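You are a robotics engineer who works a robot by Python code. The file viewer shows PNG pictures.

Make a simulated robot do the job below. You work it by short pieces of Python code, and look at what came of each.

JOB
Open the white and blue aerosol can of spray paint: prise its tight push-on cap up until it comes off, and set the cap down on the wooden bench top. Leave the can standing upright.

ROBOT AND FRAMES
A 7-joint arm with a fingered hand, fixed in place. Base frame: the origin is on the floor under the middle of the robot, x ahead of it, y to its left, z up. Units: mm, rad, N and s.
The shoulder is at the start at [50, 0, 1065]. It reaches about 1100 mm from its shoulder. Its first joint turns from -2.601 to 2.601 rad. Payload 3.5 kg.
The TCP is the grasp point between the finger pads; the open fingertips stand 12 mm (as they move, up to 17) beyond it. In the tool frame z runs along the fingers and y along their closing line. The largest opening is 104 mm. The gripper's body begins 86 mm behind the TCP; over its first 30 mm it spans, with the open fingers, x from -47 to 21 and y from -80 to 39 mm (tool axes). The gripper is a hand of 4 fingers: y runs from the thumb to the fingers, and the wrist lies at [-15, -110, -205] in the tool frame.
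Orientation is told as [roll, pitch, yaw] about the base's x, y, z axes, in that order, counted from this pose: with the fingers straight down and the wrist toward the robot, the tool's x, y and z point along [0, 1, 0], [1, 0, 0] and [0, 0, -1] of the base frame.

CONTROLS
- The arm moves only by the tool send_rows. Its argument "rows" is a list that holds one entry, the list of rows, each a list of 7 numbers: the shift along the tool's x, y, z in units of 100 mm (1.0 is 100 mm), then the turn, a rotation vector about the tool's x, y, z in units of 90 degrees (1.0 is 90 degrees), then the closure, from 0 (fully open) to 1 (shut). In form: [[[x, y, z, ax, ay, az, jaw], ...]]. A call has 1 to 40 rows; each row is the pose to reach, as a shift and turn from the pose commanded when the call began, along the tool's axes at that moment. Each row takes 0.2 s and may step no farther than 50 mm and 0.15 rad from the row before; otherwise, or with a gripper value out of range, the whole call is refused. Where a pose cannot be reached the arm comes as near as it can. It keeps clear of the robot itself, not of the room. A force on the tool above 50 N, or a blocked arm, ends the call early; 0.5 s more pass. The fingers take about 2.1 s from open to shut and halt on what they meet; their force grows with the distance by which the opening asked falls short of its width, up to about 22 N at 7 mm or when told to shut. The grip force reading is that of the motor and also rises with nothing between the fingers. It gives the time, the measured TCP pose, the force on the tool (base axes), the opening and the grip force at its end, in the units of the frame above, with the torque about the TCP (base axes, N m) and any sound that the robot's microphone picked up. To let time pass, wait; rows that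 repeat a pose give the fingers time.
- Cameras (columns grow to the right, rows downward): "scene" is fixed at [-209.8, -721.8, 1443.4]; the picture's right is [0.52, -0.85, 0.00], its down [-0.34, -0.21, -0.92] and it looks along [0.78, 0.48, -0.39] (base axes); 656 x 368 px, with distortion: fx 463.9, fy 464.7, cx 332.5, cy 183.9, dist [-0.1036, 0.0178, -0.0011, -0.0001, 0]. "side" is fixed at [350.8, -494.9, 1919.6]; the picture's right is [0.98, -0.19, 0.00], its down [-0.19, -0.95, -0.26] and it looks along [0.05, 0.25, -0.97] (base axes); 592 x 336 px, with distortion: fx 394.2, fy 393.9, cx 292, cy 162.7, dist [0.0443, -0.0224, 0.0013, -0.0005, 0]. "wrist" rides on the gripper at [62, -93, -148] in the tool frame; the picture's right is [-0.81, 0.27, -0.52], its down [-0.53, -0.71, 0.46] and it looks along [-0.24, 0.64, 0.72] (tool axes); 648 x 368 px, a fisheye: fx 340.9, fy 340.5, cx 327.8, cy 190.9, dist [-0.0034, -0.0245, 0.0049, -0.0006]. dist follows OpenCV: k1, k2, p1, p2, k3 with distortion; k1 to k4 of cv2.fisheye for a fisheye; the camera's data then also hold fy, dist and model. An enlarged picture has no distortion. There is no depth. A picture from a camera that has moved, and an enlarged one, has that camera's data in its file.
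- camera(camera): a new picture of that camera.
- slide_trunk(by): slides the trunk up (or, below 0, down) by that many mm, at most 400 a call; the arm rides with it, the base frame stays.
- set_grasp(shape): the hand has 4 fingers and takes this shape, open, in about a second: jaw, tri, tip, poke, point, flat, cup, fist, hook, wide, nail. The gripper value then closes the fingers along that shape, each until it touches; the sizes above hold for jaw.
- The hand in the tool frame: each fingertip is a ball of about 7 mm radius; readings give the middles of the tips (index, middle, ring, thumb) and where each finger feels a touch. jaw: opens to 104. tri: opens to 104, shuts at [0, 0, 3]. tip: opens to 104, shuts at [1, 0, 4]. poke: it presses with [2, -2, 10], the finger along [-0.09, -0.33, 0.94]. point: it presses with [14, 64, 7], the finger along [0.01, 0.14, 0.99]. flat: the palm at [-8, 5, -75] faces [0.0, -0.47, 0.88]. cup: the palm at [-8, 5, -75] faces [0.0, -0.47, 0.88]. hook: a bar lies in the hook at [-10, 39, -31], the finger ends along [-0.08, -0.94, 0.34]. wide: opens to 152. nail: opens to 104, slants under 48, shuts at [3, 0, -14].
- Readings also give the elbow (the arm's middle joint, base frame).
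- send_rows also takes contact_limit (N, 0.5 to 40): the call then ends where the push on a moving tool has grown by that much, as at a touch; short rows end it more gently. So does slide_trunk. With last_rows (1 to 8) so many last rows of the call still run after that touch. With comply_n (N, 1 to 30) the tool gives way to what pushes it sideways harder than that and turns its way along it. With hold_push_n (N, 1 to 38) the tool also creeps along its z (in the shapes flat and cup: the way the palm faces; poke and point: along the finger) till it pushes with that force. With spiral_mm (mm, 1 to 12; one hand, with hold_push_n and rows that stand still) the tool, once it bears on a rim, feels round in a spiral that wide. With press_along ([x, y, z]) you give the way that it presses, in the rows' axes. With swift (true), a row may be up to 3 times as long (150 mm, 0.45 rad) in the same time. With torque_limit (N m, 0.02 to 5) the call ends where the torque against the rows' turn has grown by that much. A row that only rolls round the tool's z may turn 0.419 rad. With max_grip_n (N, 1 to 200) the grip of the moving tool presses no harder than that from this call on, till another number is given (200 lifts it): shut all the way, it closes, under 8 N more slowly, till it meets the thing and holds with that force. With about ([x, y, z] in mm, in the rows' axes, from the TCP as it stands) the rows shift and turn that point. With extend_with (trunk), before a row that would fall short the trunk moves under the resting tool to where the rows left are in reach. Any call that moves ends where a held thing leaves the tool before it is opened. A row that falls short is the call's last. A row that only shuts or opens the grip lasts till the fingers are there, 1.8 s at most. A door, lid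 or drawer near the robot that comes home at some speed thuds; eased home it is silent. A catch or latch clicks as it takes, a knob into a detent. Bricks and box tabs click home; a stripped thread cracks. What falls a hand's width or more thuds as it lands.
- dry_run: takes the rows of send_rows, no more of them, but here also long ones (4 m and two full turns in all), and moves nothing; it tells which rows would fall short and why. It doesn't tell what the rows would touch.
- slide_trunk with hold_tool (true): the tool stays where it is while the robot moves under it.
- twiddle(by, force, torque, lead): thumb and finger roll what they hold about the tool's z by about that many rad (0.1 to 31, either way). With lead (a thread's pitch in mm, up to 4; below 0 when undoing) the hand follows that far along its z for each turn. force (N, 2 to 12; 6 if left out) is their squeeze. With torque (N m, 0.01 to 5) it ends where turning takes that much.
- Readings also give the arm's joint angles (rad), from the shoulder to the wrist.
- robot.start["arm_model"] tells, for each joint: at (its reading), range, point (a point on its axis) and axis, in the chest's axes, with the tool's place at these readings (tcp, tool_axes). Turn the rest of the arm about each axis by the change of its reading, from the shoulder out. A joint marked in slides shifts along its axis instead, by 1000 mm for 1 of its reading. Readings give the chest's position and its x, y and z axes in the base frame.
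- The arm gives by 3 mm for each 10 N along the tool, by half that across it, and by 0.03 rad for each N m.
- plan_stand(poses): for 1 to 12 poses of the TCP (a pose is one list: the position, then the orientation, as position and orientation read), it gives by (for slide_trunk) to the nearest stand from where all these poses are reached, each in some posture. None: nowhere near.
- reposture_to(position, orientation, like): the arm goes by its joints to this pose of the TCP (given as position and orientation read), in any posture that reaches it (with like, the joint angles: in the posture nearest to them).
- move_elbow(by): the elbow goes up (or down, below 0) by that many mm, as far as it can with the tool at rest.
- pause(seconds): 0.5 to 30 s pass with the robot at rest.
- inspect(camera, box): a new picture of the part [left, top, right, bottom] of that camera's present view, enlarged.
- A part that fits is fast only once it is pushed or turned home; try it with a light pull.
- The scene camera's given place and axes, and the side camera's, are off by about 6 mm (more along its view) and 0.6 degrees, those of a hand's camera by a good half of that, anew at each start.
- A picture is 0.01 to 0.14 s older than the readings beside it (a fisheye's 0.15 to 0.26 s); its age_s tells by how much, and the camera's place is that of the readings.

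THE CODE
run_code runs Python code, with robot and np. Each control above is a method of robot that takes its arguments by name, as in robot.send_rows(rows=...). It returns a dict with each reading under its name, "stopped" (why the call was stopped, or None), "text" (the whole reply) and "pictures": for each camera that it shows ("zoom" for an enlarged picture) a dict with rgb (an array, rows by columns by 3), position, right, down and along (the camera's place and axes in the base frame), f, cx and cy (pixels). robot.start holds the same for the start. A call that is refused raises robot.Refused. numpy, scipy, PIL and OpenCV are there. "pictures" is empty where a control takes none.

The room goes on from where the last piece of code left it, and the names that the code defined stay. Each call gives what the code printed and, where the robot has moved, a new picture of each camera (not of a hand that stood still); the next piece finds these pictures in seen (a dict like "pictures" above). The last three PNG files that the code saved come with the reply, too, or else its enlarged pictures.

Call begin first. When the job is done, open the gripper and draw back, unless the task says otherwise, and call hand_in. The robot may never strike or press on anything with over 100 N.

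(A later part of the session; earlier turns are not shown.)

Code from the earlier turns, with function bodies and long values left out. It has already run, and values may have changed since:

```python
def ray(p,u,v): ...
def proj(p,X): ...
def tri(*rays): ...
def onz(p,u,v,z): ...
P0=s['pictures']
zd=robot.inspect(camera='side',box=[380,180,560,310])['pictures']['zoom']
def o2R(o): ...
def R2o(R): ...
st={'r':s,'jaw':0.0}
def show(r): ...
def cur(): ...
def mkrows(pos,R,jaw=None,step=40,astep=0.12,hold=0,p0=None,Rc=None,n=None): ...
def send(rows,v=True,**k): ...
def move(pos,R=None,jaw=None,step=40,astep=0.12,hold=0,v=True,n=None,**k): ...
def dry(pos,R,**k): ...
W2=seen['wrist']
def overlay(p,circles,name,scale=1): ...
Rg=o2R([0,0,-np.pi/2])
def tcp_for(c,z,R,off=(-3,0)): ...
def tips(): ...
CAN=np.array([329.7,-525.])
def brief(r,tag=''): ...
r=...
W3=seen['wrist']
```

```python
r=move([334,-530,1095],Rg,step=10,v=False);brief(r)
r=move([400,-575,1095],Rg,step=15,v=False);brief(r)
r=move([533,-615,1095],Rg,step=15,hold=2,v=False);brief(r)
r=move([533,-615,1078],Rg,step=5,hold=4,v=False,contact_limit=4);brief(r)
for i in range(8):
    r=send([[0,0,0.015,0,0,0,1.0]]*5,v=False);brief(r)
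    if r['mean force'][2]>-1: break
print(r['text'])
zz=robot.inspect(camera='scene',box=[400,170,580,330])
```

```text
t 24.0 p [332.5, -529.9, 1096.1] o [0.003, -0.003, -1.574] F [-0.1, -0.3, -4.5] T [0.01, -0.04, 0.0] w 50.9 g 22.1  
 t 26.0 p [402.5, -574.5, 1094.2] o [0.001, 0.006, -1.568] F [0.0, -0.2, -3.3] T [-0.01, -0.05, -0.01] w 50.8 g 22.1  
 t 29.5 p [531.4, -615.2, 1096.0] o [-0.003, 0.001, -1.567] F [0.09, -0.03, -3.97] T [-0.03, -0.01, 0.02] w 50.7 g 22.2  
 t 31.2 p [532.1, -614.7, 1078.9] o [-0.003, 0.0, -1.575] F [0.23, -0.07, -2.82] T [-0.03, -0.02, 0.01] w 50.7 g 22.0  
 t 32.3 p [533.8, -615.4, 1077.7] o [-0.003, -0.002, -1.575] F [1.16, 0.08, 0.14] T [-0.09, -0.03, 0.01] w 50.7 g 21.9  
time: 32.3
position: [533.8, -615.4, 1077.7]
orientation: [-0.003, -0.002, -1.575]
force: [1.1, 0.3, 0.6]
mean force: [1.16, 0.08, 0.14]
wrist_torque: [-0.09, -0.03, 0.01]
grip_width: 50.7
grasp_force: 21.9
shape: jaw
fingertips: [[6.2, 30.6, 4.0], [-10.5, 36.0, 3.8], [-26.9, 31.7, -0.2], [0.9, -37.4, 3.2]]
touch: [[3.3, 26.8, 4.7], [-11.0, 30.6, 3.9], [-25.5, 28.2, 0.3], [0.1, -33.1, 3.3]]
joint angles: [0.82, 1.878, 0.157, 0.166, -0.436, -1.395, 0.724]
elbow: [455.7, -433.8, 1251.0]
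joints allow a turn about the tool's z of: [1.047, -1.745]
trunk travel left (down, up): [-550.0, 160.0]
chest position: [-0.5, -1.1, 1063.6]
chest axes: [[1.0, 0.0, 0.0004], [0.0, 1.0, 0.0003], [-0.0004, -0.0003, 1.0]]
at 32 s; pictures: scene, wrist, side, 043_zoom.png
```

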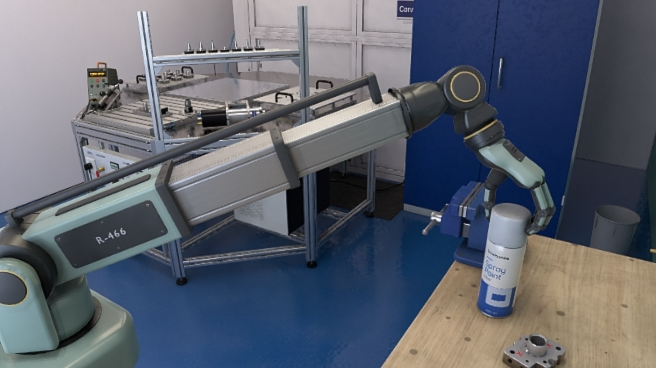

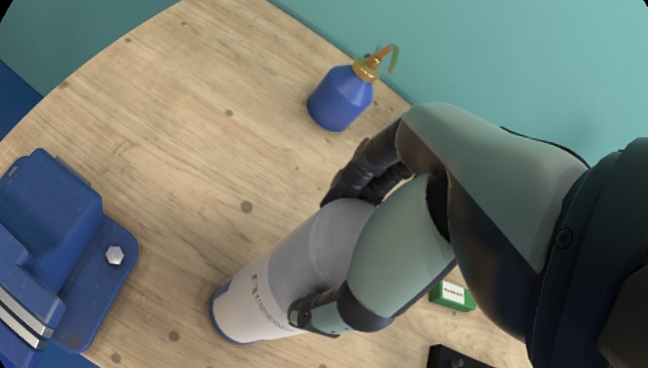

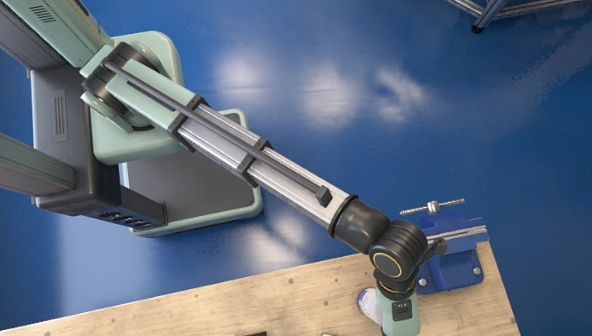

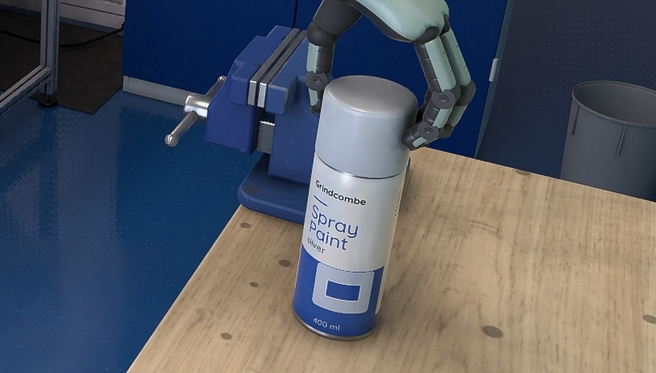

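```python
za=robot.inspect(camera='scene',box=[455,195,565,257])['pictures']['zoom']
zb=robot.inspect(camera='scene',box=[445,265,555,327])['pictures']['zoom']
zc=robot.inspect(camera='wrist',box=[190,170,390,368])['pictures']['zoom']
C=[([523,-615,1099],32,'red'),([523,-615,1049],33,'green'),([523,-615,900],33,'yellow')]+[(t,7,'cyan') for t in tips()]
overlay(zc,C,'a.png');overlay(za,[],'b.png');overlay(zb,C,'c.png')
```

```text
at 32 s; pictures: a.png, b.png, c.png
```

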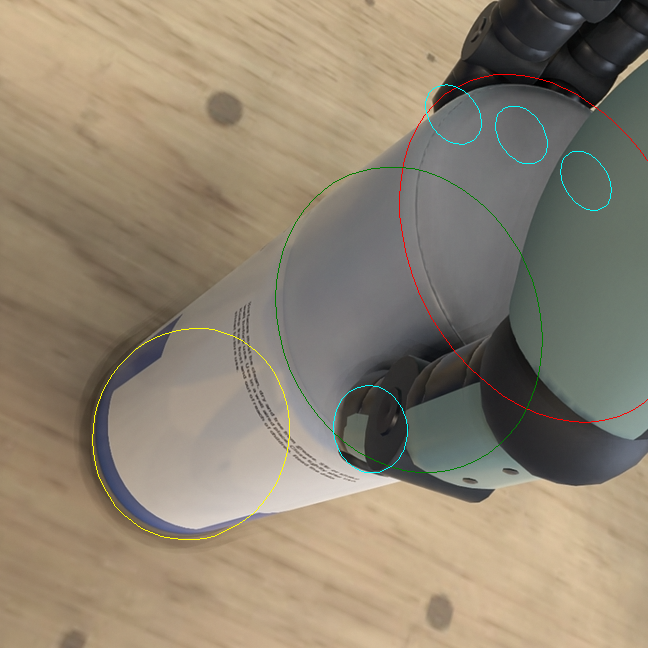

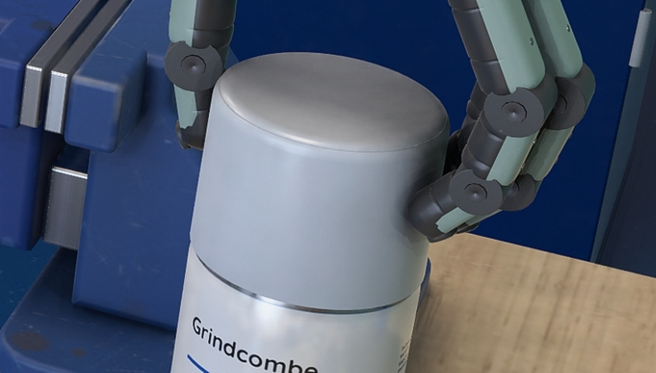

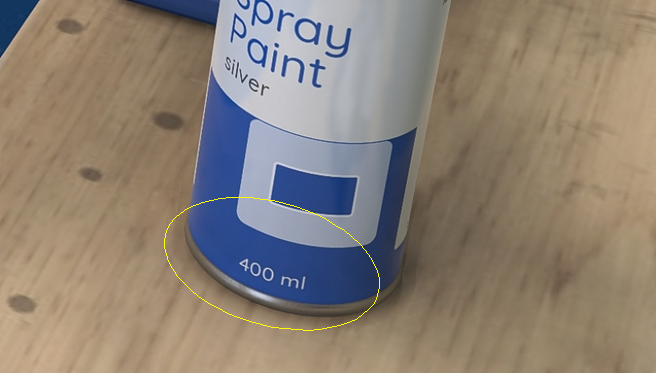

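```python
r=send([[0,0,0.005,0,0,0,1.0]]*3,v=False);brief(r)
r=send([[0,0,0,0,0,0,j] for j in (0.5,0.45,0.42,0.4,0.38,0.36,0.33,0.3,0.25,0.2,0.1,0.1)],v=False);brief(r)
r=send([[0,0,0,0,0,0,0.1]]*5)
zb=robot.inspect(camera='scene',box=[420,190,600,330])['pictures']['zoom']
zc=robot.inspect(camera='wrist',box=[190,170,390,368])['pictures']['zoom']
C=[([523,-615,1099],32,'red'),([523,-615,1049],33,'green'),([523,-615,900],33,'yellow')]
overlay(zc,C,'a.png');overlay(zb,C,'c.png')
```

```text
t 33.0 p [533.6, -615.5, 1077.6] o [-0.003, -0.002, -1.575] F [1.55, 0.06, 2.88] T [-0.05, -0.03, 0.01] w 50.7 g 22.1  
 t 37.0 p [532.5, -616.1, 1078.6] o [-0.003, 0.0, -1.575] F [0.09, -0.07, -0.38] T [0.0, 0.01, -0.02] w 94.6 g 0.0  
time: 38.1
position: [532.5, -616.1, 1078.6]
orientation: [-0.003, 0.0, -1.575]
force: [-0.2, -0.1, -0.9]
mean force: [0.05, 0.05, 0.14]
wrist_torque: [-0.01, 0.02, 0.01]
grip_width: 94.6
grasp_force: 0.1
shape: jaw
fingertips: [[5.4, 53.5, 4.3], [-10.7, 53.9, 3.9], [-27.9, 54.4, 1.1], [-0.1, -55.0, 3.1]]
joint angles: [0.82, 1.88, 0.157, 0.166, -0.435, -1.398, 0.723]
elbow: [452.8, -435.0, 1251.9]
joints allow a turn about the tool's z of: [1.047, -1.745]
trunk travel left (down, up): [-550.0, 160.0]
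chest position: [-0.6, -1.1, 1063.6]
chest axes: [[1.0, 0.0, 0.0005], [0.0, 1.0, 0.0004], [-0.0005, -0.0004, 1.0]]
at 38 s; pictures: scene, wrist, side, a.png, c.png
```

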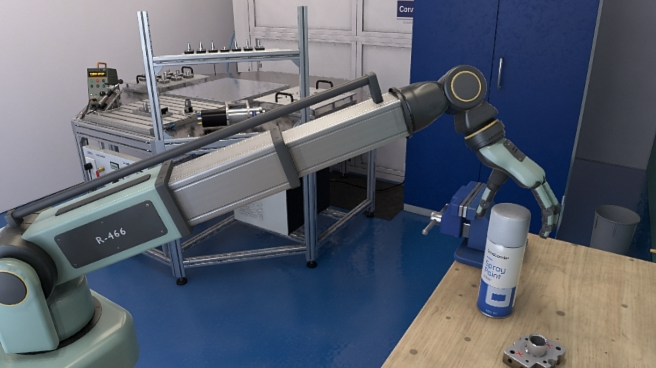

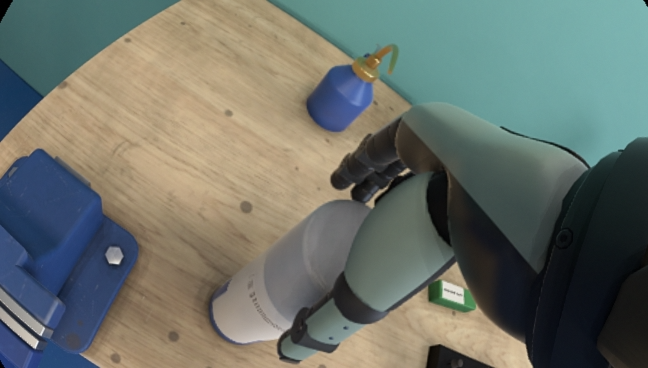

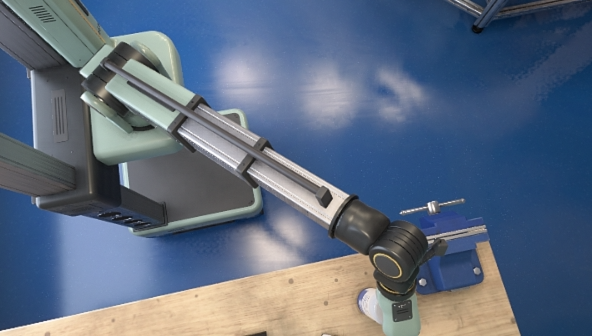

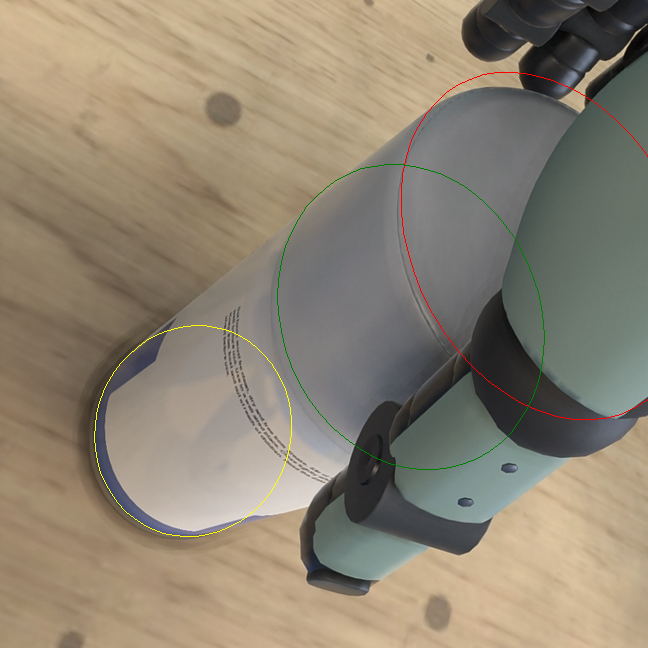

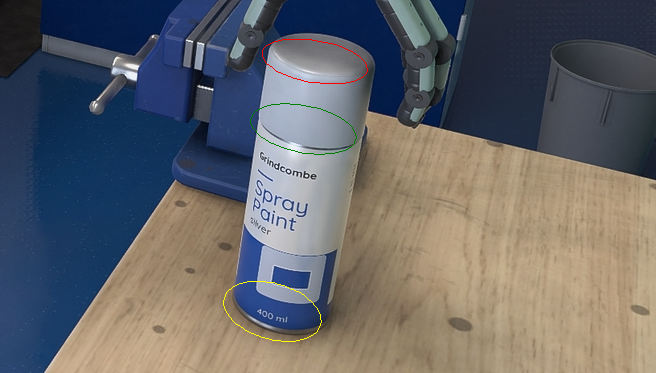

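```python
CAN=np.array([525.,-614.])
r=move(tcp_for(CAN,1150,Rg,(-1.5,-1)),Rg,jaw=0.0,step=20,v=False);brief(r)
r=robot.set_grasp(shape='tri');st['r']=r;st['jaw']=0;print(r['fingertips'])
r=move(tcp_for(CAN,1073,Rg,(-1.5,-1)),Rg,step=10,hold=2,contact_limit=3,v=False);brief(r)
r=send([[0,0,0,0,0,0,0.22]]*2,v=False)
r=send([[0,0,0,0,0,0,1.0]]*2,max_grip_n=6,v=False);brief(r);print(r['fingertips'],r.get('touch'))
r=send([[0,0,0,0,0,0,1.0]]*5,max_grip_n=200,v=False);brief(r);print(r['fingertips'],r.get('touch'))
for i in range(5):
    r=send([[0,0,0.01,0,0,0,1.0]]*5,v=False);brief(r);print('   ',r['fingertips'],r.get('touch'))
    if r['mean force'][2]>10: break
zz=robot.inspect(camera='scene',box=[420,170,600,330])
```

```text
t 39.5 p [528.0, -613.9, 1146.5] o [0.005, -0.001, -1.57] F [-0.1, -0.1, -0.2] T [0.03, 0.01, -0.03] w 101.9 g 0.1  
[[8.7, 59.3, 3.3], [-9.1, 59.1, 4.4], [-24.5, -6.9, -51.0], [0.1, -59.1, 2.3]]
 t 43.9 p [525.3, -616.1, 1073.2] o [-0.002, -0.006, -1.57] F [-0.07, 0.21, -0.14] T [0.02, -0.01, 0.04] w 101.5 g 0.1  
 t 47.3 p [525.5, -616.1, 1073.0] o [-0.002, -0.004, -1.57] F [0.02, -0.18, -0.08] T [-0.02, 0.0, 0.0] w 58.6 g 6.3  
[[8.2, 33.2, 4.4], [-8.3, 34.6, 3.9], [-24.6, -7.4, -59.5], [-0.6, -42.4, 2.9]] [[6.7, 28.8, 3.4], [-8.6, 28.4, 4.4], None, [-1.1, -36.3, 2.8]]
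 t 48.5 p [525.5, -615.9, 1073.0] o [-0.002, -0.004, -1.57] F [0.1, -0.42, 0.25] T [0.01, 0.02, -0.02] w 54.8 g 22.1  
[[9.2, 31.8, 3.6], [-9.2, 32.9, 4.0], [-25.2, -3.1, -64.8], [0.2, -40.2, 3.8]] [[7.8, 28.3, 3.4], [-7.6, 29.5, 4.2], None, [-0.3, -37.2, 3.7]]
 t 49.6 p [525.5, -615.9, 1072.8] o [0.0, -0.002, -1.572] F [0.06, 0.06, 2.82] T [0.04, 0.03, -0.01] w 54.2 g 22.4  
    [[9.2, 31.8, 3.6], [-9.2, 32.9, 4.0], [-25.2, -3.1, -64.8], [0.2, -40.2, 3.8]] [[8.2, 27.8, 4.3], [-8.5, 29.0, 3.8], None, [0.1, -36.1, 3.2]]
 t 50.7 p [525.6, -616.0, 1072.8] o [0.0, -0.002, -1.572] F [0.43, -0.14, 3.19] T [0.06, -0.01, -0.08] w 55.0 g 22.2  
    [[9.2, 31.8, 3.6], [-9.2, 32.9, 4.0], [-25.2, -3.1, -64.8], [0.2, -40.2, 3.8]] [[7.9, 28.9, 4.3], [-8.0, 28.3, 4.2], None, [-0.4, -35.3, 3.3]]
 t 51.8 p [525.7, -616.0, 1072.7] o [0.0, -0.002, -1.572] F [0.01, -0.1, 5.12] T [0.04, 0.0, -0.07] w 55.0 g 22.1  
    [[9.2, 31.8, 3.6], [-9.2, 32.9, 4.0], [-25.2, -3.1, -64.8], [0.2, -40.2, 3.8]] [[7.9, 28.3, 4.4], [-8.4, 27.8, 3.8], None, [-0.9, -36.6, 2.7]]
 t 52.9 p [523.6, -614.8, 1072.2] o [0.001, -0.002, -1.572] F [1.2, 0.19, 7.22] T [0.08, 0.03, -0.03] w 55.0 g 21.9  
    [[9.2, 31.8, 3.6], [-9.2, 32.9, 4.0], [-25.2, -3.1, -64.8], [0.2, -40.2, 3.8]] [[8.2, 28.0, 3.9], [-8.4, 29.1, 4.1], None, [-0.2, -35.8, 2.5]]
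 t 54.0 p [523.6, -614.8, 1072.0] o [0.001, -0.004, -1.572] F [0.84, -0.29, 9.52] T [0.09, 0.01, -0.05] w 54.8 g 22.1  
    [[9.2, 31.8, 3.6], [-9.2, 32.9, 4.0], [-25.2, -3.1, -64.8], [0.2, -40.2, 3.8]] [[8.9, 27.9, 4.2], [-8.3, 29.3, 4.1], None, [-1.3, -36.1, 3.0]]
at 54 s; pictures: scene, wrist, side, 065_zoom.png
```

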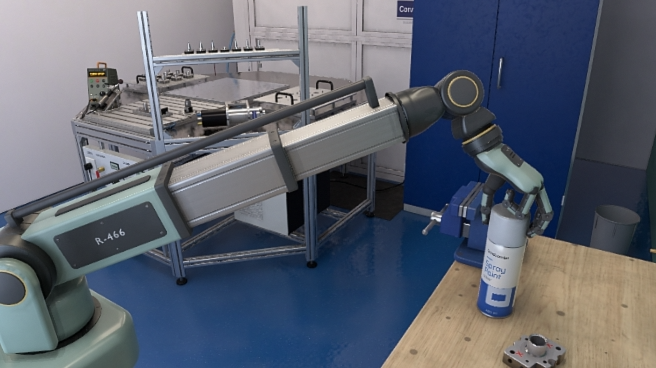

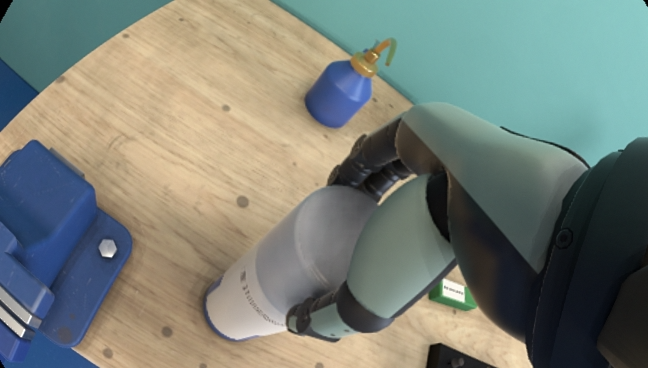

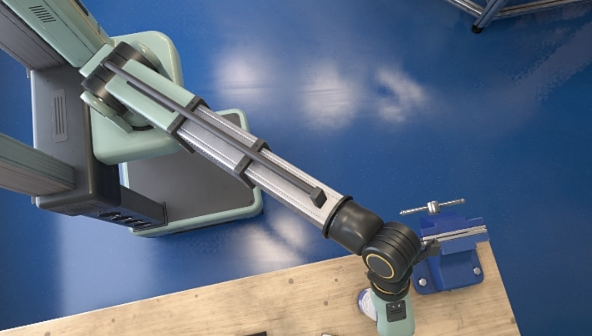

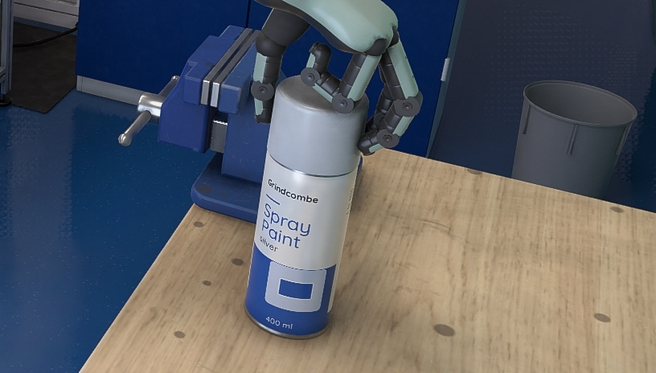

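```python
def step(dx=0,dy=0,dz=0,ax=0,ay=0,az=0,jaw=None,n=1,hold=4,tag='',**k):
    if jaw is None: jaw=st['jaw']
    v=np.array([dx/100,dy/100,dz/100,ax/(np.pi/2),ay/(np.pi/2),az/(np.pi/2)])
    rows=[list(map(float,v*i/n))+[jaw] for i in range(1,n+1)]
    r=send(rows+[rows[-1]]*hold,v=False,**k);brief(r,tag)
    extra=[l for l in r['text'].split('\n') if l.split(':')[0] not in ('time','position','orientation','force','mean force','wrist_torque','grip_width','grasp_force','shape','fingertips','touch','joint angles','elbow','trunk travel left (down, up)','chest position','chest axes',"joints allow a turn about the tool's z of")]
    if extra: print('   !!',extra)
    return r
def tt(r): print('    ',r['fingertips'],r.get('touch'))
for i in range(6):
    r=step(ax=0.02);tt(r)
zz=robot.inspect(camera='scene',box=[420,170,600,330])
```

```text
t 55.1 p [523.5, -615.0, 1071.9] o [0.001, 0.011, -1.571] F [1.7, -0.36, 9.45] T [-0.14, 0.02, -0.05] w 54.9 g 22.2  
     [[9.2, 31.8, 3.6], [-9.2, 32.9, 4.0], [-25.2, -3.1, -64.8], [0.0, -41.4, 3.5]] [[7.7, 28.2, 4.1], [-7.7, 29.5, 4.6], None, [-1.1, -35.6, 2.9]]
 t 56.2 p [524.5, -615.5, 1073.0] o [0.001, 0.028, -1.573] F [1.05, -0.03, 7.4] T [-0.31, 0.01, -0.03] w 56.7 g 21.7  
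     [[9.2, 31.8, 3.6], [-8.9, 32.0, 2.5], [-25.2, -3.1, -64.8], [0.0, -41.4, 3.5]] [[8.0, 28.0, 3.4], [-7.9, 27.5, 4.6], None, [-1.1, -35.7, 3.6]]
 t 57.3 p [524.1, -616.0, 1072.9] o [0.004, 0.04, -1.573] F [0.59, -0.9, 8.1] T [-0.5, -0.01, -0.02] w 54.4 g 21.8  
     [[9.2, 31.8, 3.6], [-8.9, 32.0, 2.5], [-25.2, -3.1, -64.8], [0.0, -41.4, 3.5]] [[8.1, 28.0, 4.0], [-8.4, 28.3, 3.1], None, [-0.4, -35.7, 3.2]]
 t 58.4 p [523.4, -616.5, 1073.3] o [0.002, 0.053, -1.573] F [0.87, -2.28, 8.31] T [-0.69, -0.01, 0.03] w 54.4 g 22.3  
     [[9.2, 31.8, 3.6], [-9.2, 31.8, 3.1], [-25.2, -3.1, -64.8], [0.0, -41.4, 3.5]] [[8.9, 27.8, 4.7], [-7.6, 28.5, 2.4], None, [-0.2, -35.3, 3.2]]
 t 59.5 p [523.9, -617.4, 1072.9] o [-0.001, 0.07, -1.573] F [0.75, -3.27, 7.17] T [-0.92, -0.05, 0.09] w 54.2 g 22.3  
     [[9.2, 31.8, 3.6], [-9.2, 31.8, 3.1], [-25.2, -3.1, -64.8], [0.0, -41.4, 3.5]] [[8.0, 27.3, 3.9], [-8.4, 29.3, 2.5], None, [0.2, -35.1, 2.7]]
 t 60.6 p [524.0, -617.4, 1073.0] o [0.0, 0.088, -1.573] F [0.13, -3.84, 8.16] T [-0.98, 0.01, 0.06] w 54.2 g 21.9  
     [[9.2, 31.8, 3.6], [-9.2, 31.8, 3.1], [-25.2, -3.1, -64.8], [1.2, -41.1, 2.7]] [[7.7, 28.2, 4.2], [-8.8, 29.0, 2.6], None, [0.1, -36.2, 2.9]]
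at 61 s; pictures: scene, wrist, side, 073_zoom.png
```

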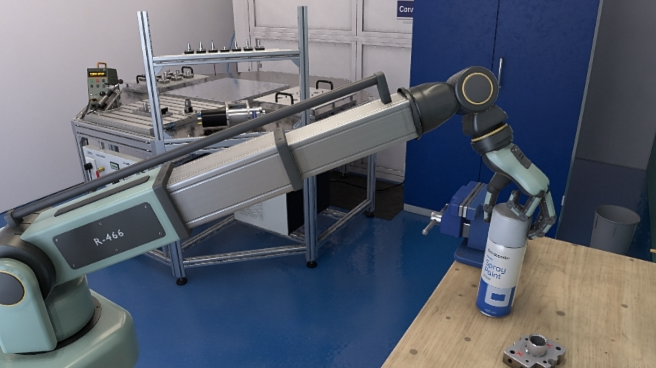

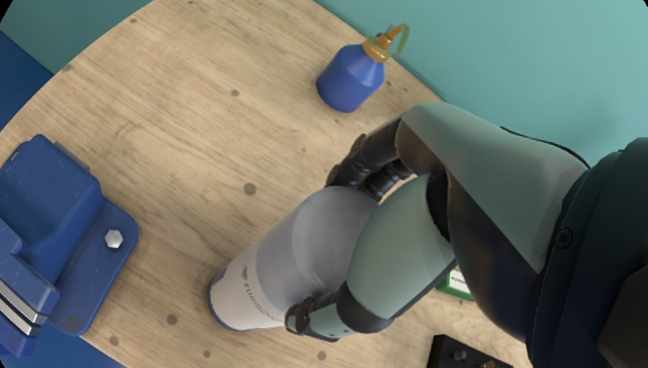

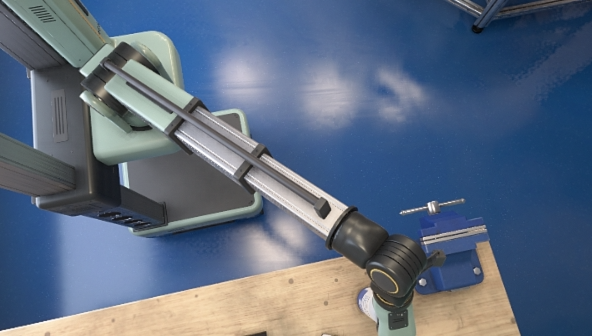

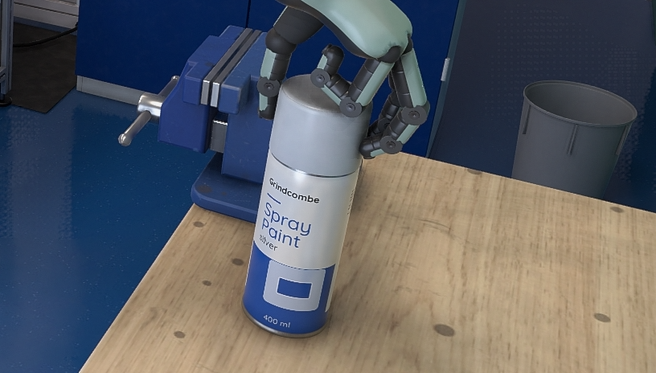

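```python
for i in range(3):
    r=step(dz=1.0);
    r=step(ax=0.015);tt(r)
za=robot.inspect(camera='scene',box=[455,195,565,257])['pictures']['zoom']
zb=robot.inspect(camera='scene',box=[445,265,555,327])['pictures']['zoom']
```

```text
t 61.7 p [524.0, -617.4, 1073.1] o [0.0, 0.088, -1.573] F [0.23, -3.73, 8.49] T [-0.98, 0.02, -0.03] w 54.0 g 21.8  
 t 62.8 p [523.5, -617.8, 1073.0] o [0.004, 0.097, -1.571] F [0.46, -4.2, 9.87] T [-1.15, 0.0, -0.01] w 54.0 g 22.4  
     [[9.2, 31.8, 3.6], [-9.1, 33.4, 4.2], [-25.2, -3.1, -64.8], [1.1, -40.2, 3.8]] [[7.3, 28.0, 3.5], [-7.9, 28.3, 4.1], None, [0.3, -35.4, 3.2]]
 t 63.9 p [522.9, -618.6, 1071.9] o [0.002, 0.099, -1.572] F [0.66, -4.35, 11.6] T [-1.12, -0.03, 0.0] w 54.0 g 22.2  
 t 65.0 p [523.2, -617.4, 1072.8] o [0.003, 0.107, -1.572] F [0.46, -4.06, 11.9] T [-1.12, 0.0, -0.01] w 54.0 g 22.1  
     [[9.2, 31.8, 3.6], [-9.1, 33.4, 4.2], [-25.2, -3.1, -64.8], [-0.2, -40.1, 3.3]] [[9.6, 28.0, 4.0], [-7.5, 28.7, 4.4], None, [-1.1, -36.5, 2.0]]
 t 66.1 p [524.3, -617.8, 1071.3] o [0.003, 0.108, -1.572] F [0.59, -4.06, 12.92] T [-1.08, -0.02, -0.01] w 53.3 g 21.9  
 t 67.2 p [523.7, -618.7, 1072.0] o [0.002, 0.124, -1.573] F [0.63, -4.79, 12.28] T [-1.25, 0.01, 0.06] w 53.0 g 22.2  
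     [[9.2, 31.8, 3.6], [-9.1, 33.4, 4.2], [-25.2, -3.1, -64.8], [0.7, -40.4, 3.2]] [[7.9, 29.4, 3.5], [-8.1, 29.6, 4.3], None, [-1.2, -35.8, 1.4]]
at 67 s; pictures: scene, wrist, side, 081_zoom.png, 082_zoom.png
```

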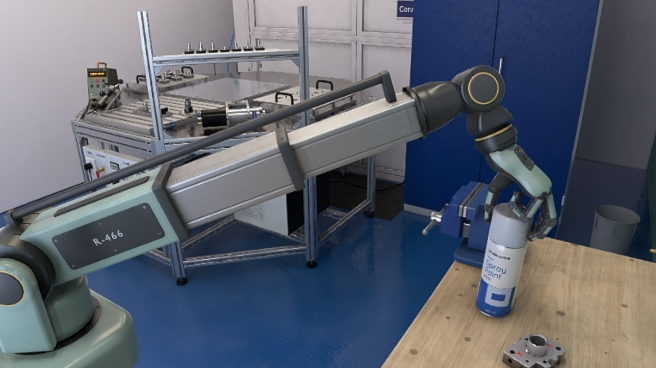

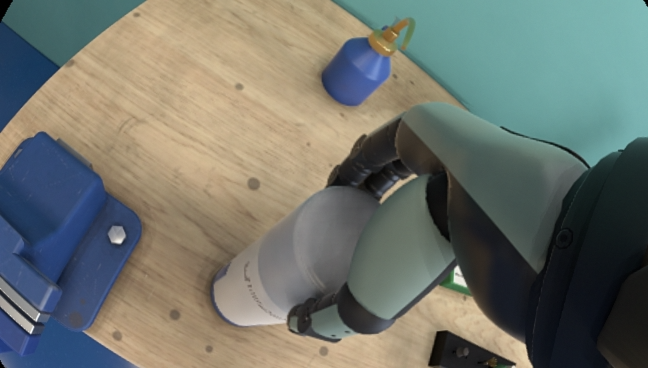

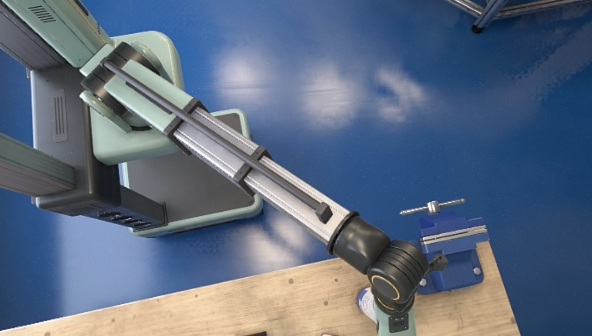

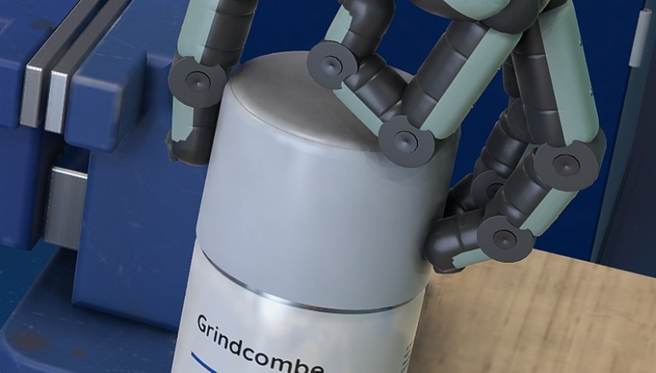

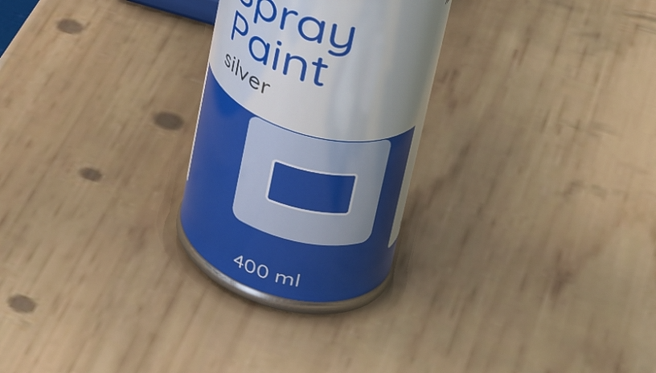

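```python
for i in range(10):
    r=step(ax=-0.025,dz=-0.8)
    if r['wrist_torque'][0]>-0.1: break
tt(r)
for i in range(6):
    if r['mean force'][2]<2: break
    r=step(dz=-1)
r=send([[0,0,0,0,0,0,j] for j in (0.45,0.4,0.36,0.3,0.2,0.0,0.0)],v=False);brief(r)
p,R=cur()
r=move([p[0],p[1],1160],Rg,step=20,hold=2,v=False);brief(r)
zv=robot.inspect(camera='wrist',box=[0,130,340,368])['pictures']['zoom']
zb=robot.inspect(camera='scene',box=[420,170,600,330])['pictures']['zoom']
```

```text
t 68.3 p [523.3, -618.3, 1071.9] o [0.003, 0.107, -1.571] F [0.83, -2.89, 12.21] T [-0.96, 0.0, 0.04] w 53.0 g 21.9  
 t 69.4 p [522.8, -616.8, 1072.3] o [0.003, 0.087, -1.571] F [0.72, -1.88, 10.47] T [-0.72, 0.0, 0.04] w 52.7 g 22.2  
 t 70.5 p [522.9, -616.4, 1072.3] o [-0.002, 0.073, -1.57] F [0.02, -1.31, 8.9] T [-0.54, 0.02, -0.01] w 52.0 g 22.2  
 t 71.6 p [524.5, -616.7, 1071.9] o [0.003, 0.052, -1.571] F [0.0, -0.55, 7.46] T [-0.26, 0.01, 0.0] w 51.6 g 21.5  
 t 72.9 p [524.8, -616.4, 1072.1] o [0.0, 0.037, -1.57] F [0.33, 0.94, 5.67] T [-0.1, 0.02, 0.0] w 51.5 g 22.2  
 t 74.0 p [526.2, -615.4, 1071.6] o [0.002, 0.018, -1.573] F [-0.15, 2.01, 5.16] T [0.07, 0.04, 0.0] w 50.4 g 22.3  
     [[9.0, 31.0, 3.7], [-8.7, 31.6, 4.0], [-25.2, -3.1, -64.8], [0.7, -40.9, 3.0]] [[8.4, 27.6, 4.2], [-8.0, 28.6, 4.6], None, [-0.6, -37.2, 2.6]]
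 t 75.1 p [525.7, -615.2, 1071.6] o [0.002, 0.018, -1.571] F [0.17, 1.74, 3.49] T [0.05, 0.05, 0.02] w 50.4 g 22.2  
 t 76.2 p [526.4, -615.5, 1071.8] o [0.002, 0.018, -1.571] F [-0.24, 1.37, 1.78] T [0.06, 0.03, 0.01] w 50.4 g 22.2  
 t 79.0 p [525.1, -615.3, 1071.3] o [0.002, 0.018, -1.571] F [0.01, 0.42, 0.37] T [0.02, 0.03, 0.01] w 103.3 g 0.0  
 t 80.6 p [524.8, -615.0, 1161.4] o [-0.001, 0.004, -1.573] F [0.04, -0.06, 0.27] T [-0.02, -0.01, -0.02] w 103.3 g 0.1
at 81 s; pictures: scene, wrist, side, 094_zoom.png, 095_zoom.png
```

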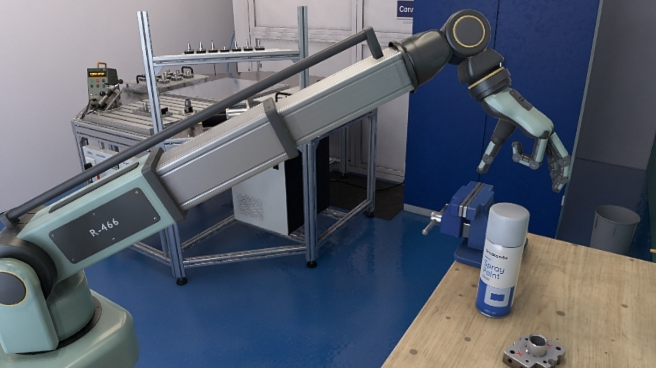

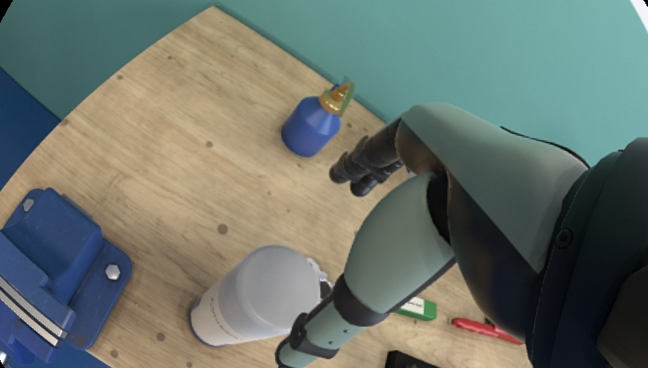

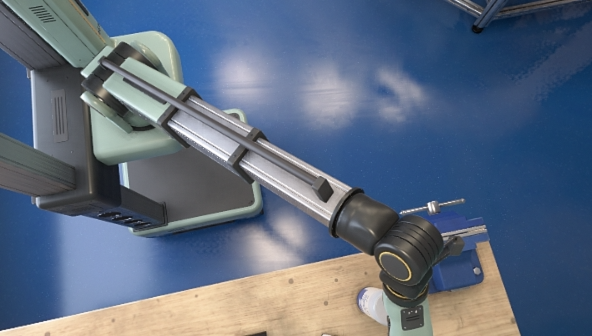

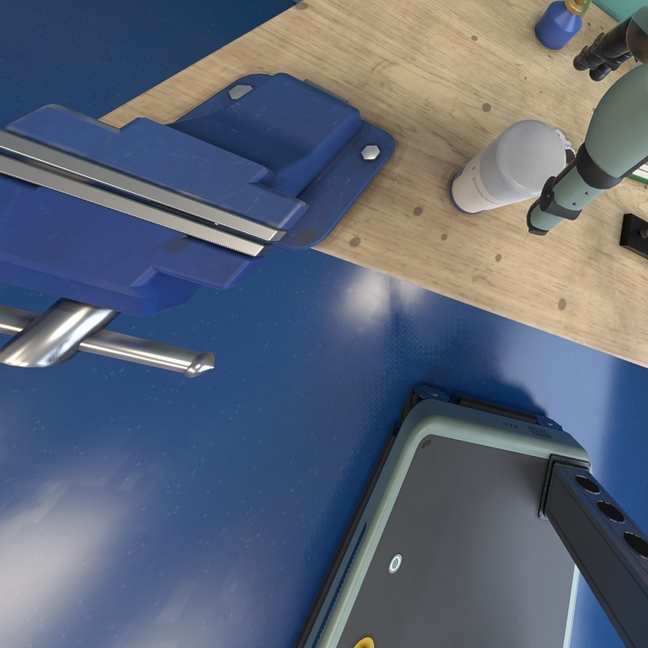

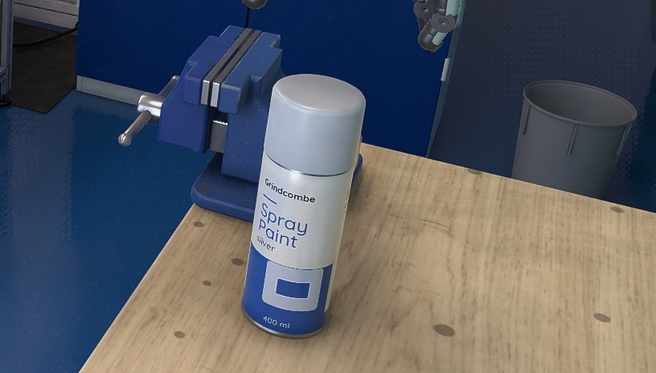

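```python
Rz0=o2R([0,0,0])
W4=seen['wrist']
z4=robot.inspect(camera='wrist',box=[170,220,330,368])['pictures']['zoom']
dry([522,-612,1160],Rz0)
r=move([522,-612,1160],Rz0,hold=3)
z5=robot.inspect(camera='wrist',box=[100,60,400,360])['pictures']['zoom']
```

```text
every row is in reach
fingertips at the last pose, as now bent (base frame): [[579.0, -604.0, 1156.0], [581.0, -621.0, 1155.0], [516.0, -637.0, 1215.0], [462.0, -612.0, 1157.0]]
time: 84.1
position: [522.3, -612.0, 1160.0]
orientation: [-0.007, 0.002, 0.0]
force: [0.2, 0.1, -0.5]
mean force: [0.25, 0.33, -0.02]
wrist_torque: [0.0, -0.02, -0.01]
grip_width: 103.3
grasp_force: 0.0
shape: tri
fingertips: [[7.9, 57.2, 3.3], [-8.7, 58.6, 4.1], [-25.5, -7.1, -56.3], [-0.1, -60.2, 1.9]]
joint angles: [1.045, 1.965, 0.188, 0.195, 0.541, -1.595, -0.932]
elbow: [367.2, -547.3, 1328.4]
joints allow a turn about the tool's z of: [2.618, -0.175]
trunk travel left (down, up): [-550.0, 160.0]
chest position: [-0.4, -0.7, 1065.5]
chest axes: [[1.0, 0.0, 0.0006], [0.0, 1.0, 0.0005], [-0.0006, -0.0005, 1.0]]
at 84 s; pictures: scene, wrist, side, 097_zoom.png, 100_zoom.png
```

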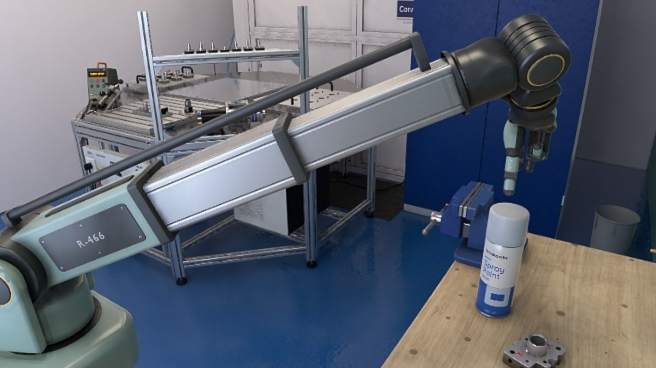

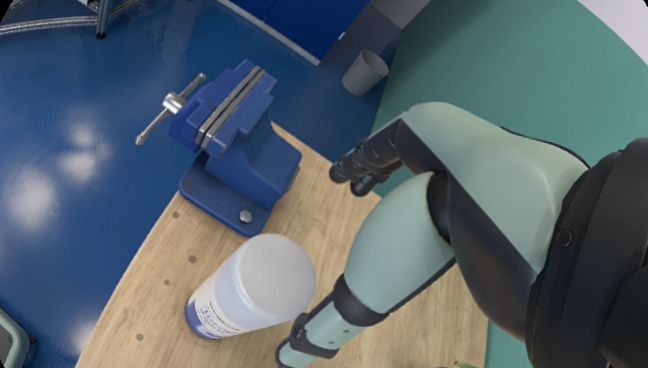

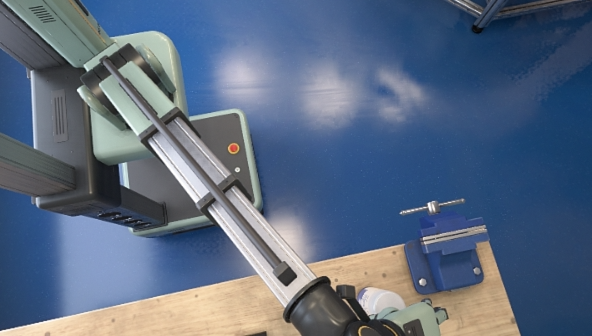

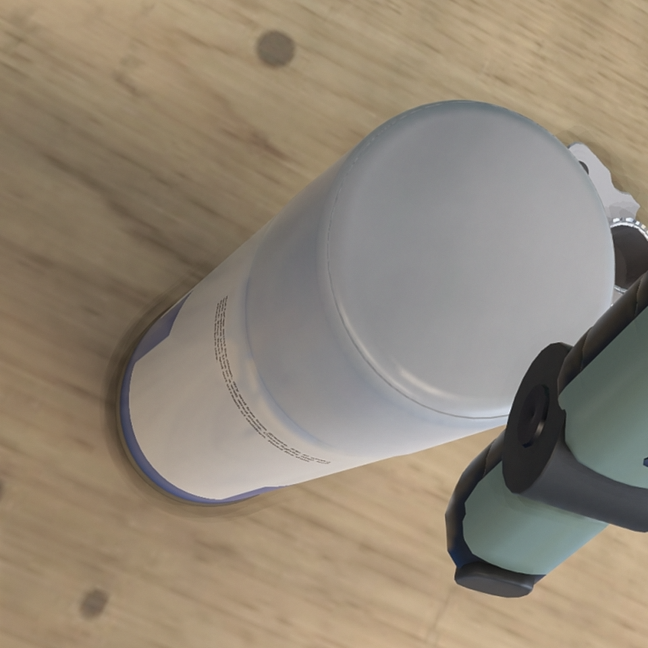

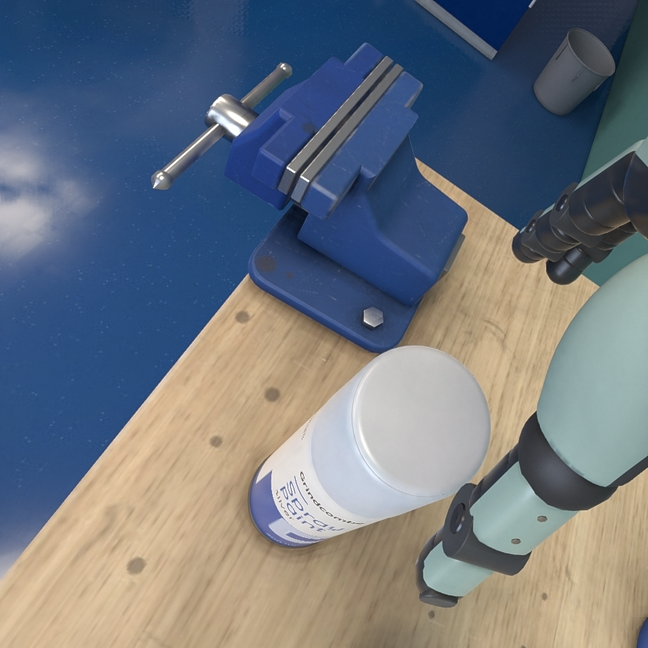

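```python
print('cap',tri(ray(z4,471,260),ray(z5,422,421)))
print('bolt',tri(ray(zv,371,151),ray(z5,373,316)))
print('jaw corner',tri(ray(zv,268,241),ray(z5,299,174)),tri(ray(zv,268,241),ray(z5,299,174),ray(zd,180,163)))
print('knot',tri(ray(zv,354,242),ray(z5,242,317)),tri(ray(zv,418,211),ray(z5,272,394)))
for uv in [(252,279),(300,309),(370,350)]: print(onz(z5,*uv,899).round(1))
for uv in [(325,238),(360,197),(392,157)]: print(onz(zv,*uv,899).round(1))
C=[([523.5,-611,1098],31.5,'red'),([523.5,-611,1048],33,'green'),([523.5,-611,899],33,'yellow')]
overlay(z4,C,'a.png');overlay(z5,C,'b.png')
```

```text
cap (array([ 523.98859754, -609.33812856, 1096.22602315]), [0.779340729855209, 0.7793407298550777])
bolt (array([ 653.50846962, -590.80335219,  929.64572421]), [3.318224585941887, 3.318224585942041])
jaw corner (array([ 648.58707183, -500.81115216, 1032.53100773]), [2.292272371984951, 2.2922723719848084]) (array([ 646.6222907 , -500.72253824, 1033.86995615]), [3.1953864866976662, 1.9174066242572774, 2.3852983394321043])
knot (array([ 612.09965627, -512.29321701,  904.87689499]), [2.676842476994273, 2.676842476994439]) (array([ 572.86608131, -558.93588491,  907.70804259]), [2.7903411078651557, 2.7903411078651335])
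[ 644.5 -498.2  899. ]
[ 642.9 -539.5  899. ]
[ 642.4 -602.   899. ]
[ 638.8 -509.7  899. ]
[ 636.4 -553.   899. ]
[ 635.7 -603.7  899. ]
at 84 s; pictures: a.png, b.png
```

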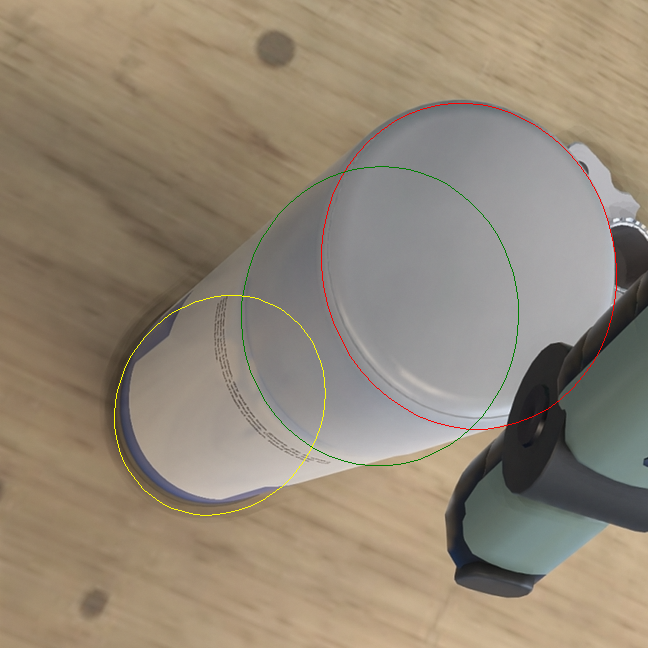

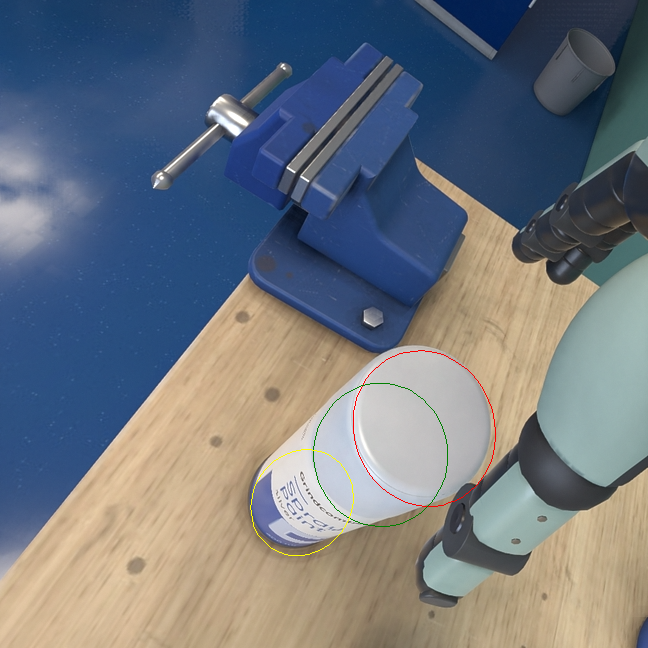

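```python
CAN=np.array([524.5,-610.])
r=move(tcp_for(CAN,1075,Rz0,(0,-3)),Rz0,step=10,hold=2,contact_limit=3,v=False);brief(r)
r=send([[0,0,0,0,0,0,0.22]]*2,v=False)
r=send([[0,0,0,0,0,0,1.0]]*2,max_grip_n=6,v=False);brief(r);tt(r)
r=send([[0,0,0,0,0,0,1.0]]*3,max_grip_n=15,v=False);brief(r);tt(r)
r=step(dz=-9,n=2,hold=2)
p,R=cur()
r=move([598,-575,p[2]],Rz0,step=12,hold=3,v=False,contact_limit=4);brief(r);tt(r)
for i in range(10):
    r=step(dz=1.5)
    if r['mean force'][2]>-2.5: break
tt(r)
z5=robot.inspect(camera='wrist',box=[130,130,370,368])['pictures']['zoom']
zb=robot.inspect(camera='scene',box=[400,170,580,310])['pictures']['zoom']
```

```text
t 88.1 p [526.7, -609.7, 1074.1] o [0.002, 0.0, 0.0] F [0.02, -0.2, -0.32] T [-0.02, 0.0, 0.0] w 103.3 g 0.1  
 t 92.2 p [526.8, -609.8, 1073.6] o [0.002, 0.0, 0.0] F [0.1, -0.14, 0.29] T [-0.01, 0.01, -0.01] w 59.3 g 6.1  
     [[9.4, 31.4, 4.3], [-9.5, 31.8, 3.9], [-25.1, -7.3, -58.4], [0.2, -43.5, 3.2]] [[8.5, 25.3, 4.6], [-8.2, 25.7, 4.6], None, [-0.2, -37.9, 3.5]]
 t 93.0 p [526.8, -609.8, 1073.7] o [0.002, 0.0, 0.0] F [0.81, 0.33, 0.0] T [-0.02, -0.03, 0.02] w 58.5 g 15.7  
     [[9.2, 31.3, 4.4], [-8.4, 30.2, 4.1], [-24.6, -5.1, -65.8], [0.2, -42.7, 3.0]] [[7.1, 26.0, 4.5], [-7.7, 26.6, 4.7], None, [0.2, -38.2, 4.0]]
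 t 94.1 p [527.1, -610.7, 1081.7] o [0.004, 0.0, 0.0] F [-0.2, 0.64, -4.07] T [0.01, -0.03, 0.01] w 58.5 g 14.3  
 t 98.2 p [599.3, -575.1, 1083.2] o [0.002, 0.0, 0.0] F [0.15, -0.15, -3.82] T [0.03, -0.02, 0.01] w 56.8 g 15.4  
     [[9.2, 31.3, 4.4], [-8.4, 30.2, 4.1], [-24.6, -3.4, -66.1], [0.2, -42.7, 3.0]] [[7.3, 25.7, 4.2], [-7.6, 26.0, 4.0], None, [1.1, -38.0, 2.8]]
 t 99.2 p [599.3, -573.5, 1082.3] o [0.002, 0.0, 0.0] F [0.16, -0.18, -3.94] T [-0.01, 0.0, 0.0] w 56.6 g 15.0  
 t 100.3 p [598.3, -574.2, 1080.0] o [0.002, 0.0, 0.0] F [0.04, 0.28, -4.27] T [0.0, 0.02, 0.01] w 56.6 g 15.3  
 t 101.4 p [596.9, -573.9, 1078.3] o [0.002, 0.0, 0.0] F [0.23, -0.04, -4.13] T [0.0, -0.03, 0.0] w 56.6 g 14.7  
 t 102.5 p [597.9, -574.3, 1076.9] o [0.002, 0.0, 0.0] F [0.01, -0.08, -4.05] T [-0.01, 0.01, -0.01] w 56.6 g 15.1  
 t 103.6 p [597.0, -573.5, 1075.1] o [0.002, 0.0, 0.0] F [-0.07, -0.03, -4.01] T [-0.01, -0.03, 0.03] w 57.5 g 14.8  
 t 104.7 p [597.8, -574.0, 1074.4] o [0.002, 0.0, 0.0] F [0.26, 0.1, -3.99] T [-0.01, -0.02, 0.0] w 57.5 g 15.1  
 t 105.8 p [597.3, -574.8, 1073.1] o [0.002, 0.0, 0.0] F [-0.31, -0.38, -2.64] T [0.03, -0.04, 0.0] w 57.8 g 14.5  
 t 106.9 p [597.4, -574.8, 1072.8] o [0.002, 0.0, 0.0] F [-0.85, -0.66, 0.76] T [-0.01, 0.01, 0.0] w 57.8 g 15.4  
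     [[7.8, 30.0, 4.4], [-8.5, 30.4, 3.0], [-24.6, -3.4, -66.1], [0.5, -44.1, 3.8]] [[7.0, 26.2, 4.5], [-7.6, 25.9, 4.5], None, [0.2, -39.1, 2.8]]
at 107 s; pictures: scene, wrist, side, 116_zoom.png, 117_zoom.png
```

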